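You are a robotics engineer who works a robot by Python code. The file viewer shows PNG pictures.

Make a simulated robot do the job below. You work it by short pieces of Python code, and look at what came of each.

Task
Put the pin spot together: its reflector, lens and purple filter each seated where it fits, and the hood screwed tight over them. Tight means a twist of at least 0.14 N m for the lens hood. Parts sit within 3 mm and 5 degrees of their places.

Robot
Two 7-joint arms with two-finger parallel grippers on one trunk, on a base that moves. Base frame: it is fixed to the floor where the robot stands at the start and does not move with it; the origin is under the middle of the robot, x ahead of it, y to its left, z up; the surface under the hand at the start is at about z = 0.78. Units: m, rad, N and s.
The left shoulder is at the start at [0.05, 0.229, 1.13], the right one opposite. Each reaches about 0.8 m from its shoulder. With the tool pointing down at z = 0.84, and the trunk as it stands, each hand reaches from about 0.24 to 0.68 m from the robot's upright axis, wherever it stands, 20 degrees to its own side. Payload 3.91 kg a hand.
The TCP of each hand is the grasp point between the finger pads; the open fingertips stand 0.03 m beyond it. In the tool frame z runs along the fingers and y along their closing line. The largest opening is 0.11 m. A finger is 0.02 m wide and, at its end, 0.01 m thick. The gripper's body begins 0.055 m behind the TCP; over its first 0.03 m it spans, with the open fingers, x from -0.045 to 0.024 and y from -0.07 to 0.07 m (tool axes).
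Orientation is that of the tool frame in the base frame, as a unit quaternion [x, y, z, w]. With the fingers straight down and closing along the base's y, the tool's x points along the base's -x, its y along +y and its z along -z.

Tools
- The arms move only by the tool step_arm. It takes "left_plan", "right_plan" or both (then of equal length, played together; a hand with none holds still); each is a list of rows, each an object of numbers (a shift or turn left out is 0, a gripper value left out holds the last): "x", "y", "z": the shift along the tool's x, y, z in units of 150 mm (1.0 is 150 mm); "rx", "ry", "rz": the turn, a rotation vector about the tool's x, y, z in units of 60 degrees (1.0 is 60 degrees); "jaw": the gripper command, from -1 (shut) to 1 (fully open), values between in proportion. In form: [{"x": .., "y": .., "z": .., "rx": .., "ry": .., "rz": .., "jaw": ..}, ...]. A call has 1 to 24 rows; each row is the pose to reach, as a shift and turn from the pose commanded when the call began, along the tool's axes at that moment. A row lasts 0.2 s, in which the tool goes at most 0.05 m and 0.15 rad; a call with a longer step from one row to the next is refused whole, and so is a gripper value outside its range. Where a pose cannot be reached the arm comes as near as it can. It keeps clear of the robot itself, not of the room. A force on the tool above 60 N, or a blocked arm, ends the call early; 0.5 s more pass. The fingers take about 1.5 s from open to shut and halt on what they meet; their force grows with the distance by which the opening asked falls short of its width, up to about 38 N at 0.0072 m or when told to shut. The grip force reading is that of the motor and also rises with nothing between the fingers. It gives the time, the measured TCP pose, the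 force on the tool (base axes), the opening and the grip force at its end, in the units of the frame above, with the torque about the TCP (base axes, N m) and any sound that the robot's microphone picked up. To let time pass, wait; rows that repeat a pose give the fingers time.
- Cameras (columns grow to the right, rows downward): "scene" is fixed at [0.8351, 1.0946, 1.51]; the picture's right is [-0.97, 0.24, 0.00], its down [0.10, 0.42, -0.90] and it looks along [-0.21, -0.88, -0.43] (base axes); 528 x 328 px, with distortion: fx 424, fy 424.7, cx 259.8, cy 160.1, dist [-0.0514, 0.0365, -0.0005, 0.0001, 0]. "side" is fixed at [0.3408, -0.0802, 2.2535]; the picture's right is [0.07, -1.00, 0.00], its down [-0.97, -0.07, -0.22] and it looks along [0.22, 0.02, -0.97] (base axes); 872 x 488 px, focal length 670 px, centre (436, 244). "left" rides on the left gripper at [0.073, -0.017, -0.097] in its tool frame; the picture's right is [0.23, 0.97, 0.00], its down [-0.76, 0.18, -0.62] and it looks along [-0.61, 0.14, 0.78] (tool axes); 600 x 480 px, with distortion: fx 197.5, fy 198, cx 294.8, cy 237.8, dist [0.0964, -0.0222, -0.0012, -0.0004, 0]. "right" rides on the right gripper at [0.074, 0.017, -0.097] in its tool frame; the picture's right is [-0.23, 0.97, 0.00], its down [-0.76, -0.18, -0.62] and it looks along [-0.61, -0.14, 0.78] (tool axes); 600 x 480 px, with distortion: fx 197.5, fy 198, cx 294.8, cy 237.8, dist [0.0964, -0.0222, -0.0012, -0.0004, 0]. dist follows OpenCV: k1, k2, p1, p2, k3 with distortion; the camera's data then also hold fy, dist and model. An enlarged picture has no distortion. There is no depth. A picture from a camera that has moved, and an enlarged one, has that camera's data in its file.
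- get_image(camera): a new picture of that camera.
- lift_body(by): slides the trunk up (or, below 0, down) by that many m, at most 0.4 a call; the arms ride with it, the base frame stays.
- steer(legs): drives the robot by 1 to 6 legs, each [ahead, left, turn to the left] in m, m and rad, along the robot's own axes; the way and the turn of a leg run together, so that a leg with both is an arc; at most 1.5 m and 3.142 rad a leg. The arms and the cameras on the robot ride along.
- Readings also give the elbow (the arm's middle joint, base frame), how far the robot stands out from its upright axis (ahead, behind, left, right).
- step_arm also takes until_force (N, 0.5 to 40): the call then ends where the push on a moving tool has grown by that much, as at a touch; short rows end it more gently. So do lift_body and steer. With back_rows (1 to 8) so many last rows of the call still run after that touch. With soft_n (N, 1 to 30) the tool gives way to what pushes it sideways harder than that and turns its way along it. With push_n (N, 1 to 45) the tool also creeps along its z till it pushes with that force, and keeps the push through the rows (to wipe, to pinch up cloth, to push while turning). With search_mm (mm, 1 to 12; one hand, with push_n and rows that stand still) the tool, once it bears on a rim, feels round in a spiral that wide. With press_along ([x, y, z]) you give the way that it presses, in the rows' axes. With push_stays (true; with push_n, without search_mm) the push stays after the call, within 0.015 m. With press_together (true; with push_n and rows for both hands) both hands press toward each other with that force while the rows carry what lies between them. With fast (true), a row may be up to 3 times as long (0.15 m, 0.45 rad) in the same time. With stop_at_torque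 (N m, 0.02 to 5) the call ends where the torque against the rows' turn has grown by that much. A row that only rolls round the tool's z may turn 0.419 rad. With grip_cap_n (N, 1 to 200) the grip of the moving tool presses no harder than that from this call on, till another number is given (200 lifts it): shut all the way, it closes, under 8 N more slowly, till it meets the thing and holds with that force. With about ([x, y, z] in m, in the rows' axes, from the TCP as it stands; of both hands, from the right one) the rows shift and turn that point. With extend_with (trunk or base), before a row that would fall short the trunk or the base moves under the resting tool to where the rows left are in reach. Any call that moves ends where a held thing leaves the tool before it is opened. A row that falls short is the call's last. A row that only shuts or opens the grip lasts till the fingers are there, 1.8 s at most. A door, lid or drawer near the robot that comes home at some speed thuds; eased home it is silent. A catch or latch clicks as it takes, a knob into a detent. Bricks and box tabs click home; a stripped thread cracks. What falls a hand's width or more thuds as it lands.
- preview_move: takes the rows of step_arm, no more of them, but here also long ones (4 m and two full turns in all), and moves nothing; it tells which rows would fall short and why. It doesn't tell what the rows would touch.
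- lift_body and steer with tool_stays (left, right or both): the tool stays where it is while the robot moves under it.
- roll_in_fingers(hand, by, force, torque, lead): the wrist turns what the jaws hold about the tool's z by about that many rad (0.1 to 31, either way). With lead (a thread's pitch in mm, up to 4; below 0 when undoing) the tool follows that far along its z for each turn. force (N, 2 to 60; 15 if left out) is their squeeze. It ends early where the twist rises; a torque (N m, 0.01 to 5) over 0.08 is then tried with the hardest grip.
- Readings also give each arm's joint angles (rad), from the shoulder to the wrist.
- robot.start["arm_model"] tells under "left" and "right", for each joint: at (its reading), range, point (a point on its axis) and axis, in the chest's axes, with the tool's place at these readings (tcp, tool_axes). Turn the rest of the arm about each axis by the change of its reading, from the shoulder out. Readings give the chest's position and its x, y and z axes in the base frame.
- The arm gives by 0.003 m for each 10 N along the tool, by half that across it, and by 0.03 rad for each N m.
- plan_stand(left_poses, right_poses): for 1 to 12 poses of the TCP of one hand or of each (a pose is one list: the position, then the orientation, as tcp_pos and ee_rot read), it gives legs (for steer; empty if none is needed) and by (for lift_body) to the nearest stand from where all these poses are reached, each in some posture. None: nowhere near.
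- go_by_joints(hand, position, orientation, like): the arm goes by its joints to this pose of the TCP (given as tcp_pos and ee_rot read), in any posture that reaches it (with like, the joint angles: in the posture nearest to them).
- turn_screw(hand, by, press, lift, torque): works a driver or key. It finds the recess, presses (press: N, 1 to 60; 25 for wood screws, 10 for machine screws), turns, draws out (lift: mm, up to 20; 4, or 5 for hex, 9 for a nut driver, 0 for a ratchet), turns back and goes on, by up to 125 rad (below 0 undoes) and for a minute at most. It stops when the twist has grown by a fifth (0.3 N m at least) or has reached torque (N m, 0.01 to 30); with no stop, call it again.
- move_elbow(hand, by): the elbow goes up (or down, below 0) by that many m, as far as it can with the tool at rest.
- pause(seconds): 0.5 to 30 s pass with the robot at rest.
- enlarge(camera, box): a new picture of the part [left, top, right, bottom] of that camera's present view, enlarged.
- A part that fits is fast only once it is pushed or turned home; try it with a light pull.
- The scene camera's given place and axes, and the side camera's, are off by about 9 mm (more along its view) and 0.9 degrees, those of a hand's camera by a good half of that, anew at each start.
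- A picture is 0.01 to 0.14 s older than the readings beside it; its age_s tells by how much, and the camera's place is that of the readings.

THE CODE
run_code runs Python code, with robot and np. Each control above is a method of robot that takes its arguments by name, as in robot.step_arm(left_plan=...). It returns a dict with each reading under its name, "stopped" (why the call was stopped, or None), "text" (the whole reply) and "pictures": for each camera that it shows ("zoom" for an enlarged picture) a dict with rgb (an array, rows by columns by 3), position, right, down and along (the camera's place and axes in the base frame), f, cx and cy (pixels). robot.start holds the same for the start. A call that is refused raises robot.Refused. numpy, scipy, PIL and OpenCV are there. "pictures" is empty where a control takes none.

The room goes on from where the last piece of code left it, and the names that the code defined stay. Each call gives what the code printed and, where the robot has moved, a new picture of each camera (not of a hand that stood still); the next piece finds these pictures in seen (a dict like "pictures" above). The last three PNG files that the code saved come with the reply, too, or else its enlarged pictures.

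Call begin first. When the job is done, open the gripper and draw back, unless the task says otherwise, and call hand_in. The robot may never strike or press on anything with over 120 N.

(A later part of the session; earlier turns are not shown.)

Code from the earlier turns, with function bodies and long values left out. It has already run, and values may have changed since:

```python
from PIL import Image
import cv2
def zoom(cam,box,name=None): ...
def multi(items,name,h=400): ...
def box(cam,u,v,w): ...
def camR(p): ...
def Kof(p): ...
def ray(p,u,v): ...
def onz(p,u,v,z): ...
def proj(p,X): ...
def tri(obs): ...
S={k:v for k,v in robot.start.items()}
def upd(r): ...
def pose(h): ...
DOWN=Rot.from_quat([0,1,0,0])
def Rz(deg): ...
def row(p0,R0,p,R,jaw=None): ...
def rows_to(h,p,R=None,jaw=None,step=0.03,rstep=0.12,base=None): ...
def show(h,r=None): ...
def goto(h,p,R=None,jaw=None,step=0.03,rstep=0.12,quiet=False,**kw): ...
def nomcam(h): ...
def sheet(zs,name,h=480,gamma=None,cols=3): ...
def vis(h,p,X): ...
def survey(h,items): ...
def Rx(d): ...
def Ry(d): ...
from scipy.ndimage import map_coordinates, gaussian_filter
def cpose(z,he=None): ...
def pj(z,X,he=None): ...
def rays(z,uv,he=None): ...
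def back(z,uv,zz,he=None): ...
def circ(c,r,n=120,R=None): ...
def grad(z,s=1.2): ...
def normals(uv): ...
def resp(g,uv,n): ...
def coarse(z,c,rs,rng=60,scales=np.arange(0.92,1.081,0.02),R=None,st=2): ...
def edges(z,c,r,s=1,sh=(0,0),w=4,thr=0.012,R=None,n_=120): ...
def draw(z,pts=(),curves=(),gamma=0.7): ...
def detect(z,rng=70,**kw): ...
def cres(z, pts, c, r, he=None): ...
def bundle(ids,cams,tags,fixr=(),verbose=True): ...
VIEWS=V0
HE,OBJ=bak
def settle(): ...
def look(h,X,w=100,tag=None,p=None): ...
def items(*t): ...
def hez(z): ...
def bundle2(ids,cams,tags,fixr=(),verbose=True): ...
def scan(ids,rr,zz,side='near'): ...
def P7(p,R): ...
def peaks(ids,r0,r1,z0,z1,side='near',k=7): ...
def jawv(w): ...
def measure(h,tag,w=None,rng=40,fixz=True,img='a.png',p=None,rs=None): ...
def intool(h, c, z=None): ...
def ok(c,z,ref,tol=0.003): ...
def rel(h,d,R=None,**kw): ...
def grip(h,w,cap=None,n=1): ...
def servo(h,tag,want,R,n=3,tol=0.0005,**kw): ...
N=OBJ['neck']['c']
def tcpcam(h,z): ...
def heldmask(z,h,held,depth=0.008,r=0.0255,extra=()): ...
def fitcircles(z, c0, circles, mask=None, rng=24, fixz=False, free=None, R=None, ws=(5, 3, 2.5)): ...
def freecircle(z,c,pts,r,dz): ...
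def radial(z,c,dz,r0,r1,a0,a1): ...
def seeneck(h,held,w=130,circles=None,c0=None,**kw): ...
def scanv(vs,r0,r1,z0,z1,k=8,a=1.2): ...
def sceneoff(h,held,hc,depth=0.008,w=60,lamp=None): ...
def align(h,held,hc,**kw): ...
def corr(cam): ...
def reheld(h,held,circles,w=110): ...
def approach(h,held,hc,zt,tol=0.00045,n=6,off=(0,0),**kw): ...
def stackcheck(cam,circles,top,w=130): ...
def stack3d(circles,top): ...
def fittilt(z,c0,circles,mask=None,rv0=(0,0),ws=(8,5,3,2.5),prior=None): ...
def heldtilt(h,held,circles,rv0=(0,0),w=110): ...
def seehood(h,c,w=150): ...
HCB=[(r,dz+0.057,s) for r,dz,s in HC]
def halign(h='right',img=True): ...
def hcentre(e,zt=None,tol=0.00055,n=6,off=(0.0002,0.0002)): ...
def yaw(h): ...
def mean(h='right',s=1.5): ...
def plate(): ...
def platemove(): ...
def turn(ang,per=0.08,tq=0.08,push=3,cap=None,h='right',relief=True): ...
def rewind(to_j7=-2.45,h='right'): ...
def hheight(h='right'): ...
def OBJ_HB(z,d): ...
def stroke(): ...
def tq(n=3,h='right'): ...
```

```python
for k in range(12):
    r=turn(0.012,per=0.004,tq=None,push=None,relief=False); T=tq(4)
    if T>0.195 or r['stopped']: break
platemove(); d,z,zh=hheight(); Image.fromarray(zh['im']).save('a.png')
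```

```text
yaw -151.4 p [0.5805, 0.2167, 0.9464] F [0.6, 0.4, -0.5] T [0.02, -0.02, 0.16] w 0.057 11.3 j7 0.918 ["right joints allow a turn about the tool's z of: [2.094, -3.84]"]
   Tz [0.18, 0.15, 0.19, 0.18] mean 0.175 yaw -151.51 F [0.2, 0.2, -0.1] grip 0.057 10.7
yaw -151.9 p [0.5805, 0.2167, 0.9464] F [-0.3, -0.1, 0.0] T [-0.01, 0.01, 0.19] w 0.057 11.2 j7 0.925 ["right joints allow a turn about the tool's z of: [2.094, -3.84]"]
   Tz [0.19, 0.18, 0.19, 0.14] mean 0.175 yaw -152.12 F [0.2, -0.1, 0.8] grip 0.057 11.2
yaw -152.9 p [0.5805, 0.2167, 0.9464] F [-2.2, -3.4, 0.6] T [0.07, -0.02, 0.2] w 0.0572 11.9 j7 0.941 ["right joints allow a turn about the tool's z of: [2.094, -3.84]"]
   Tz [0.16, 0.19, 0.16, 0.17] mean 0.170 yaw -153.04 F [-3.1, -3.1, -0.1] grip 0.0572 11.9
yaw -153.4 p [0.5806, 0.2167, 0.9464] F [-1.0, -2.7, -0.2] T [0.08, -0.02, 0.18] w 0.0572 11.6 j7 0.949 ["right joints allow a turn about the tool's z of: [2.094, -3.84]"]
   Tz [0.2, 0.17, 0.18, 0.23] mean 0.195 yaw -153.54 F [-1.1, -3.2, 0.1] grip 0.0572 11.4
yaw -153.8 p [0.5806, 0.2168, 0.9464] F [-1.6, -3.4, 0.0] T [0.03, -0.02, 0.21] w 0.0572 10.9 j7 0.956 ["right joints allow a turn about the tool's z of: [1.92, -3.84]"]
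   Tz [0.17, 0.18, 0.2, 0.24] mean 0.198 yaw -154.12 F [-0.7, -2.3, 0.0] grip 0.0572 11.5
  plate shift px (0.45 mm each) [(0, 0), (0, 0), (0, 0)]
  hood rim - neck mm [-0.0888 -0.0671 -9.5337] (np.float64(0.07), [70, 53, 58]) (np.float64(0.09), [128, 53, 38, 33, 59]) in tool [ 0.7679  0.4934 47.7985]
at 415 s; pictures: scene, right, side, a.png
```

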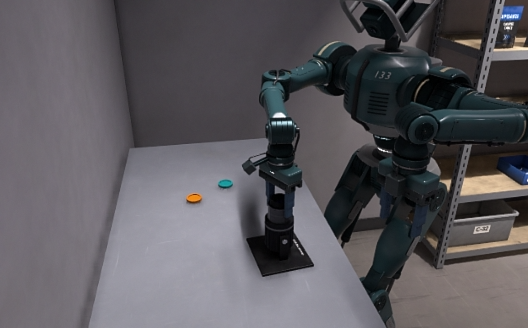

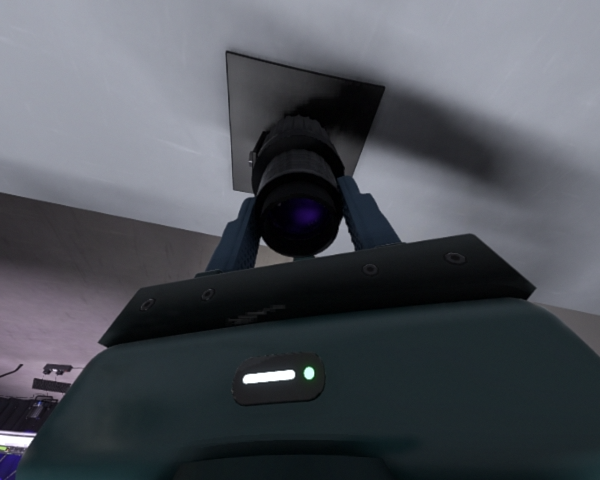

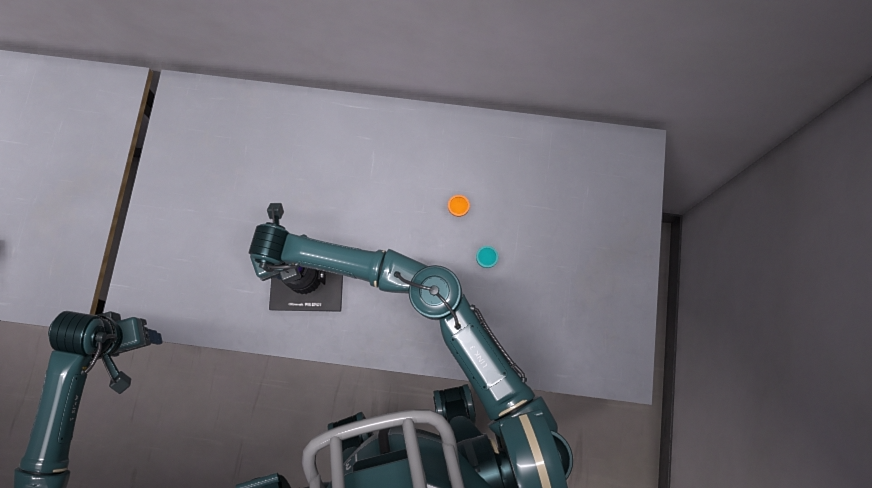

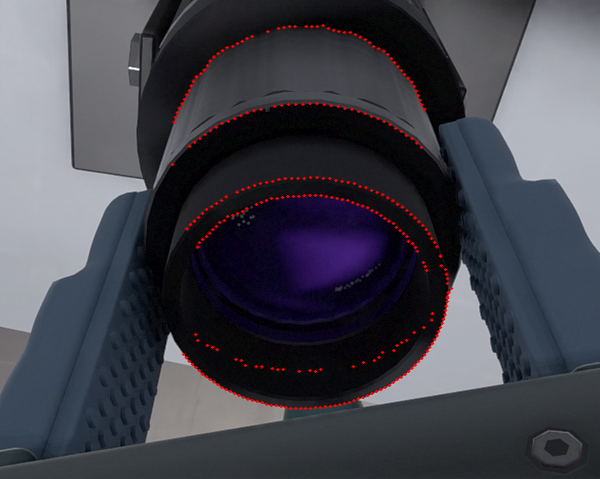

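```python
def lobes(zh):
    # unwrap the marks below the shoulder by world angle
    N=OBJ['neck']['c']; hb=fitcircles(zh,N+[0,0,-0.0093],HCB,None,rng=15)
    a=np.radians(np.arange(-25,85,0.25)); dz=np.arange(0.043,0.033,-0.0001)
    X=hb+np.stack(np.broadcast_arrays(0.0292*np.cos(a)[None],0.0292*np.sin(a)[None],dz[:,None]),-1)
    uv=pj(zh,X.reshape(-1,3)).reshape(len(dz),len(a),2); g=zh['rgb'].astype(float).mean(2)
    return map_coordinates(g,[uv[...,1],uv[...,0]],order=1)
hs=[v for v in VIEWS if v['tag']=='held'][-3:]
U=[lobes(v) for v in hs]
def shift(A,B):
    f=lambda M:(M-gaussian_filter(M,(0,12)))[25:70]
    A,B=f(A),f(B); s=np.arange(-50,51); sc=[(A[:,100:340]*B[:,100+k:340+k]).sum() for k in s]; return s[int(np.argmax(sc))]*0.25
print([round(float(np.degrees(np.arctan2(*v['tcp'][1].apply([-1,0,0])[1::-1]))),1) for v in hs],shift(U[0],U[1]),shift(U[1],U[2]))
for k in range(8):
    r=turn(0.015,per=0.004,tq=None,push=None,relief=False); T=tq(5)
    if T>0.218 or r['stopped']: break
platemove(); d,z,zh=hheight(); U.append(lobes(zh)); print(yaw('right'),shift(U[2],U[3]))
Image.fromarray(cv2.resize(np.clip(np.vstack(U)*3,0,255).astype(np.uint8),None,fx=2.5,fy=1.5)).save('a.png')
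```

```text
[-141.4, -150.2, -154.1] -10.25 -3.75
yaw -155.0 p [0.5806, 0.2167, 0.9464] F [-0.3, 0.0, -0.4] T [0.02, -0.02, 0.19] w 0.0572 11.3 j7 0.976 ["right joints allow a turn about the tool's z of: [1.92, -3.84]"]
   Tz [0.16, 0.22, 0.18, 0.21, 0.18] mean 0.190 yaw -155.18 F [0.3, 0.5, 0.4] grip 0.0572 11.4
yaw -155.9 p [0.5806, 0.2168, 0.9464] F [-0.7, -3.3, -0.2] T [-0.06, 0.03, 0.2] w 0.0572 11.4 j7 0.99 ["right joints allow a turn about the tool's z of: [1.92, -4.014]"]
   Tz [0.2, 0.22, 0.19, 0.18, 0.21] mean 0.200 yaw -155.87 F [-0.9, -2.6, 0.9] grip 0.0572 11.3
yaw -156.6 p [0.5806, 0.2168, 0.9464] F [-0.4, 0.9, 0.3] T [0.0, 0.05, 0.25] w 0.0572 11.3 j7 1.005 ["right joints allow a turn about the tool's z of: [1.92, -4.014]"]
   Tz [0.24, 0.19, 0.2, 0.18, 0.19] mean 0.200 yaw -156.57 F [0.0, 1.0, -0.1] grip 0.0572 11.2
yaw -157.4 p [0.5806, 0.2168, 0.9464] F [0.2, 0.0, -0.1] T [0.01, 0.01, 0.22] w 0.0572 11.0 j7 1.018 ["right joints allow a turn about the tool's z of: [1.92, -4.014]"]
   Tz [0.21, 0.19, 0.23, 0.19, 0.2] mean 0.204 yaw -157.52 F [0.4, 0.1, -0.5] grip 0.0572 11.5
yaw -158.4 p [0.5806, 0.2168, 0.9464] F [0.0, 0.0, -1.1] T [0.01, 0.02, 0.27] w 0.0572 11.6 j7 1.038 ["right joints allow a turn about the tool's z of: [1.92, -4.014]"]
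   Tz [0.21, 0.23, 0.18, 0.21, 0.19] mean 0.204 yaw -158.44 F [0.6, -0.1, -0.5] grip 0.0572 11.2
yaw -159.2 p [0.5806, 0.2168, 0.9464] F [-0.1, 0.7, 0.3] T [0.0, 0.02, 0.25] w 0.0572 10.9 j7 1.051 ["right joints allow a turn about the tool's z of: [1.92, -4.014]"]
   Tz [0.21, 0.24, 0.25, 0.23, 0.2] mean 0.226 yaw -159.15 F [0.0, 0.3, -0.5] grip 0.0572 11.2
  plate shift px (0.45 mm each) [(0, 0), (0, 0), (0, 0)]
  hood rim - neck mm [ 0.0426 -0.0854 -8.8588] (np.float64(0.07), [72, 56, 61]) (np.float64(0.08), [131, 55, 38, 34, 64]) in tool [ 0.791   0.4568 47.7478]
-159.1546705545604 -5.25
at 450 s; pictures: scene, right, side, a.png
```

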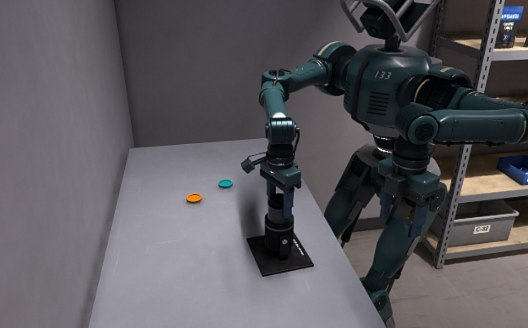

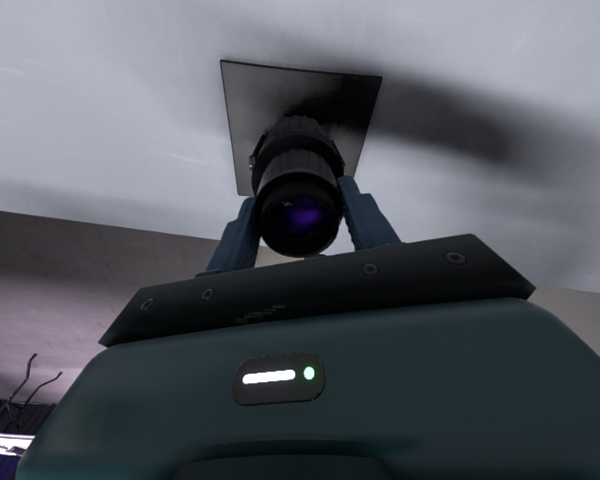

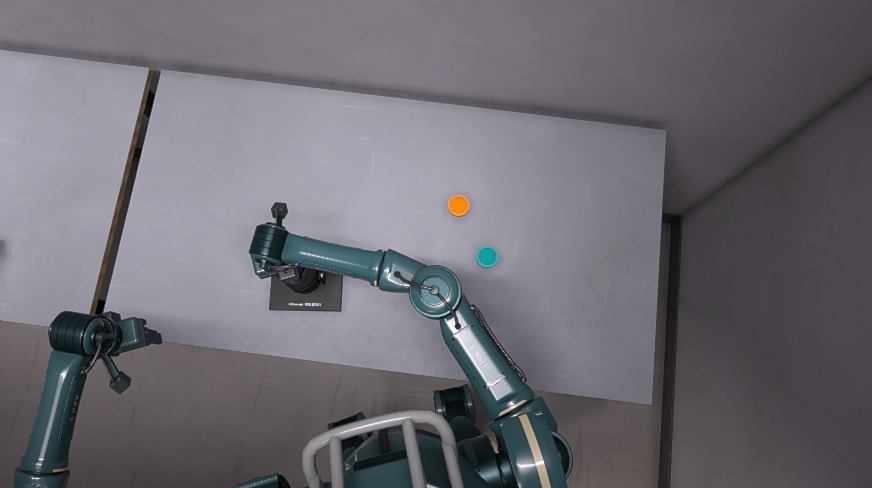

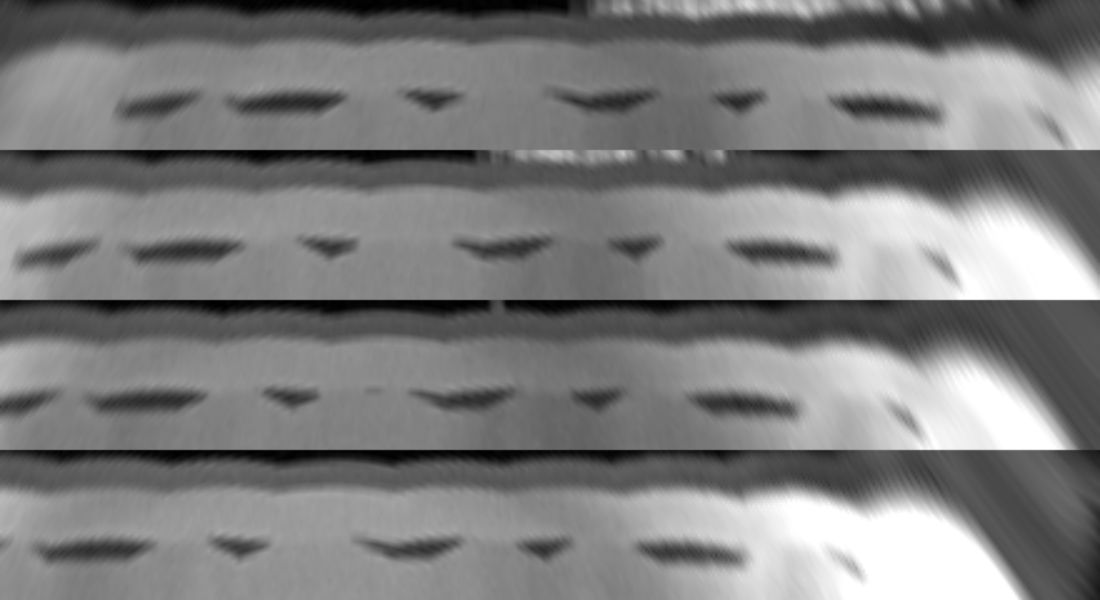

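```python
r=grip('right',0.085); settle(); d,z,zh=hheight(); U.append(lobes(zh)); print('turn on release',shift(U[3],U[4]))
rel('right',[0,0,0.085],step=0.012,until_force=5)
ang=np.radians(yaw('right')); n=12
upd(robot.step_arm(right_plan=[dict(rz=float(ang*i/n/np.radians(60))) for i in range(1,n+1)])); show('right')
goto('right',[0.55,0.0,1.06],DOWN,step=0.025)
goto('right',[0.48,-0.25,1.06],DOWN,step=0.025,jaw=1.0); grip('left',0.11); settle()
platemove()
a=look('scene',N+[0,0,0.0],80,'x',corr('scene')); b=look('side',N+[0,0,0.03],80,'x',corr('side'))
for t in('teal','orange'): measure('side',t,w=100,img=None)
c,rv=fittilt(b,N+[0,0,0.0265],[(0.01985,0,'all')],ws=(4,3)); print('filter',(c-N)*1000,np.degrees(rv),b['fit'])
sheet([draw(a,gamma=0.6),draw(b,gamma=0.7)],'a.png',h=520)
```

```text
right t=451.1 p [0.5806 0.2167 0.9464] rv_from_down(deg) [   0.      0.   -159.72] F [0.0, 0.0, 0.2] T [-0.01, -0.04, 0.02] w 0.0857 gf 0.0 stopped None
  hood rim - neck mm [ 0.0253 -0.0769 -8.9738] (np.float64(0.06), [87, 55, 59]) (np.float64(0.09), [156, 61, 44, 73, 61]) in tool [ 0.7763  0.4561 47.7192]
turn on release 0.0
right t=455.4 p [0.5812 0.2169 1.0308] rv_from_down(deg) [  -0.16    0.   -159.72] F [-0.1, 0.2, -0.1] T [-0.02, 0.04, 0.0] w 0.0857 gf 0.0 stopped None
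right t=458.3 p [0.5809 0.2175 1.0296] rv_from_down(deg) [-0.34  0.    0.23] F [-1.0, 0.9, 0.9] T [-0.03, 0.02, 0.02] w 0.0857 gf 0.0 stopped None
right t=460.5 p [ 0.5468 -0.0009  1.0609] rv_from_down(deg) [0.34 0.   0.  ] F [-0.2, 0.0, -0.2] T [-0.01, -0.01, -0.03] w 0.0857 gf 0.0 stopped None
right t=463.1 p [ 0.4782 -0.2506  1.0604] rv_from_down(deg) [ 0.23 -0.11 -0.11] F [0.9, 1.0, 0.1] T [0.05, 0.02, 0.02] w 0.1098 gf 0.1 stopped None
left t=464.0 p [0.4   0.47  1.039] rv_from_down(deg) [ 0.    0.35 20.04] F [-0.5, -0.1, -0.3] T [-0.03, -0.01, 0.0] w 0.1096 gf 0.1 stopped None
  plate shift px (0.45 mm each) [(0, 0), (0, 0), (0, 0)]
teal by side [ 0.6606 -0.1826  0.7932] d(mm) [0.0375 0.0264 0.    ] res 0.18 240
orange by side [ 0.7756 -0.1114  0.7931] d(mm) [0.0566 0.0665 0.    ] res 0.13 240
filter [-7.0132 -8.6383 66.6885] [-7.0089  5.0419] (np.float64(0.16), [87])
at 465 s; pictures: scene, right, left, side, a.png
```

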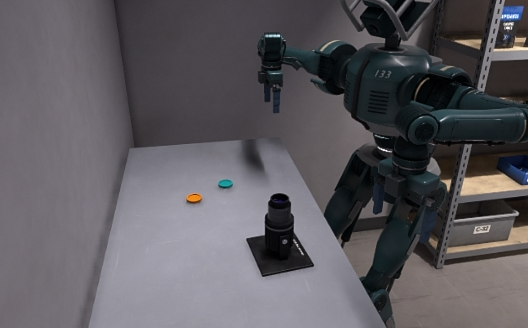

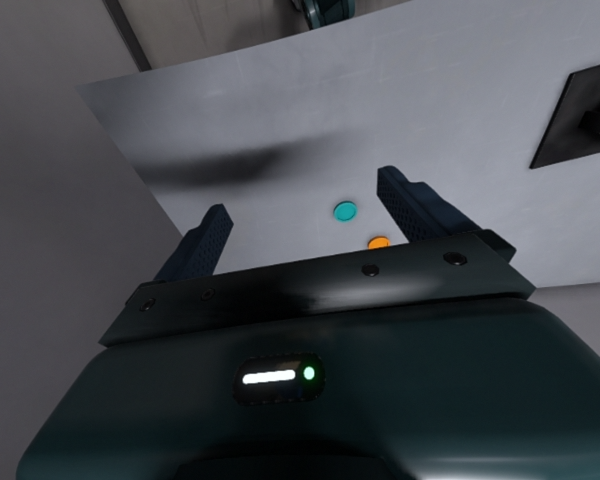

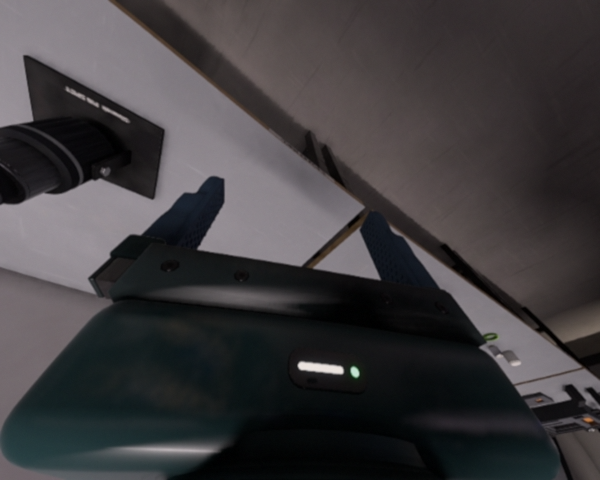

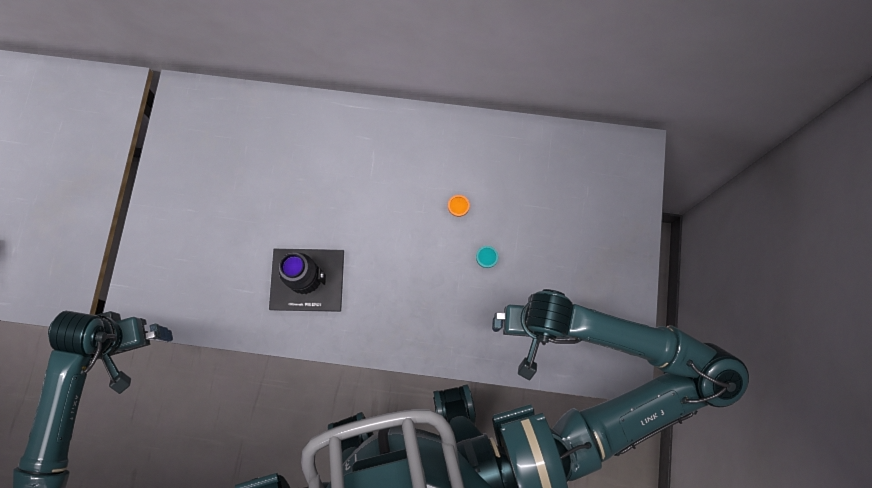

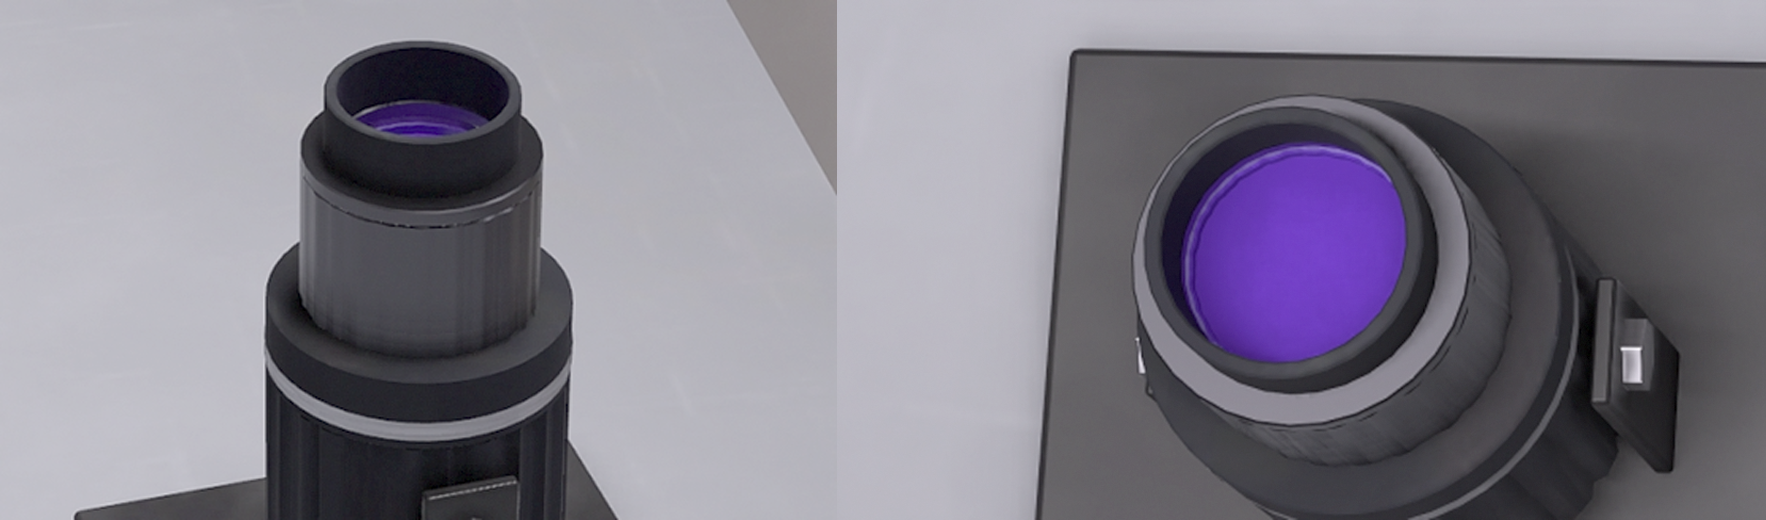

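```python
ims=[]
for cam,w in(('scene',40),('side',50)):
    z=look(cam,N+[0,0,0.035],w,'x',corr(cam))
    uv=pj(z,circ(N+[0,0,0.0265],0.01985,60)); top=pj(z,circ(N+[0,0,0.048],0.0207,60))
    m=np.ones(z['rgb'].shape[:2],np.uint8); cv2.fillConvexPoly(m,cv2.convexHull(np.round(top).astype(np.int32)),0); m=cv2.dilate(m,np.ones((7,7),np.uint8))
    k=m[uv[:,1].astype(int),uv[:,0].astype(int)]==0
    c=fitcircles(z,N+[0,0,0.0265],[(0.01985,0,'all')],m,rng=1.5,fixz=True,ws=(3,2.5)); print(cam,(c-N)*1000,z['fit'])
    ims.append(draw(z,curves=[uv[k]],gamma=0.6))
sheet(ims,'a.png',h=520)
```

```text
scene [ 0.1735 -0.3894 26.5   ] (np.float64(0.04), [26])
side [ 0.4897  0.1216 26.5   ] (np.float64(0.12), [57])
at 465 s; pictures: a.png
```

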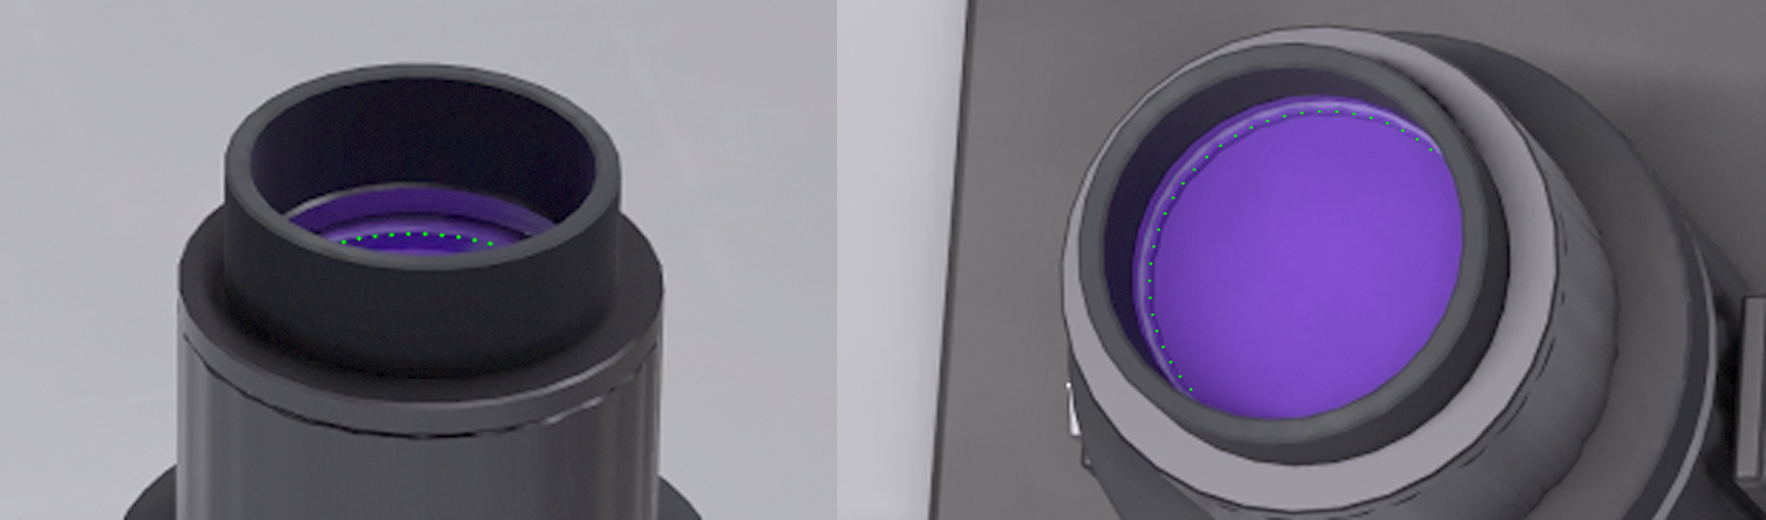

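Request:
hand_in()

```text
Handed in.
```

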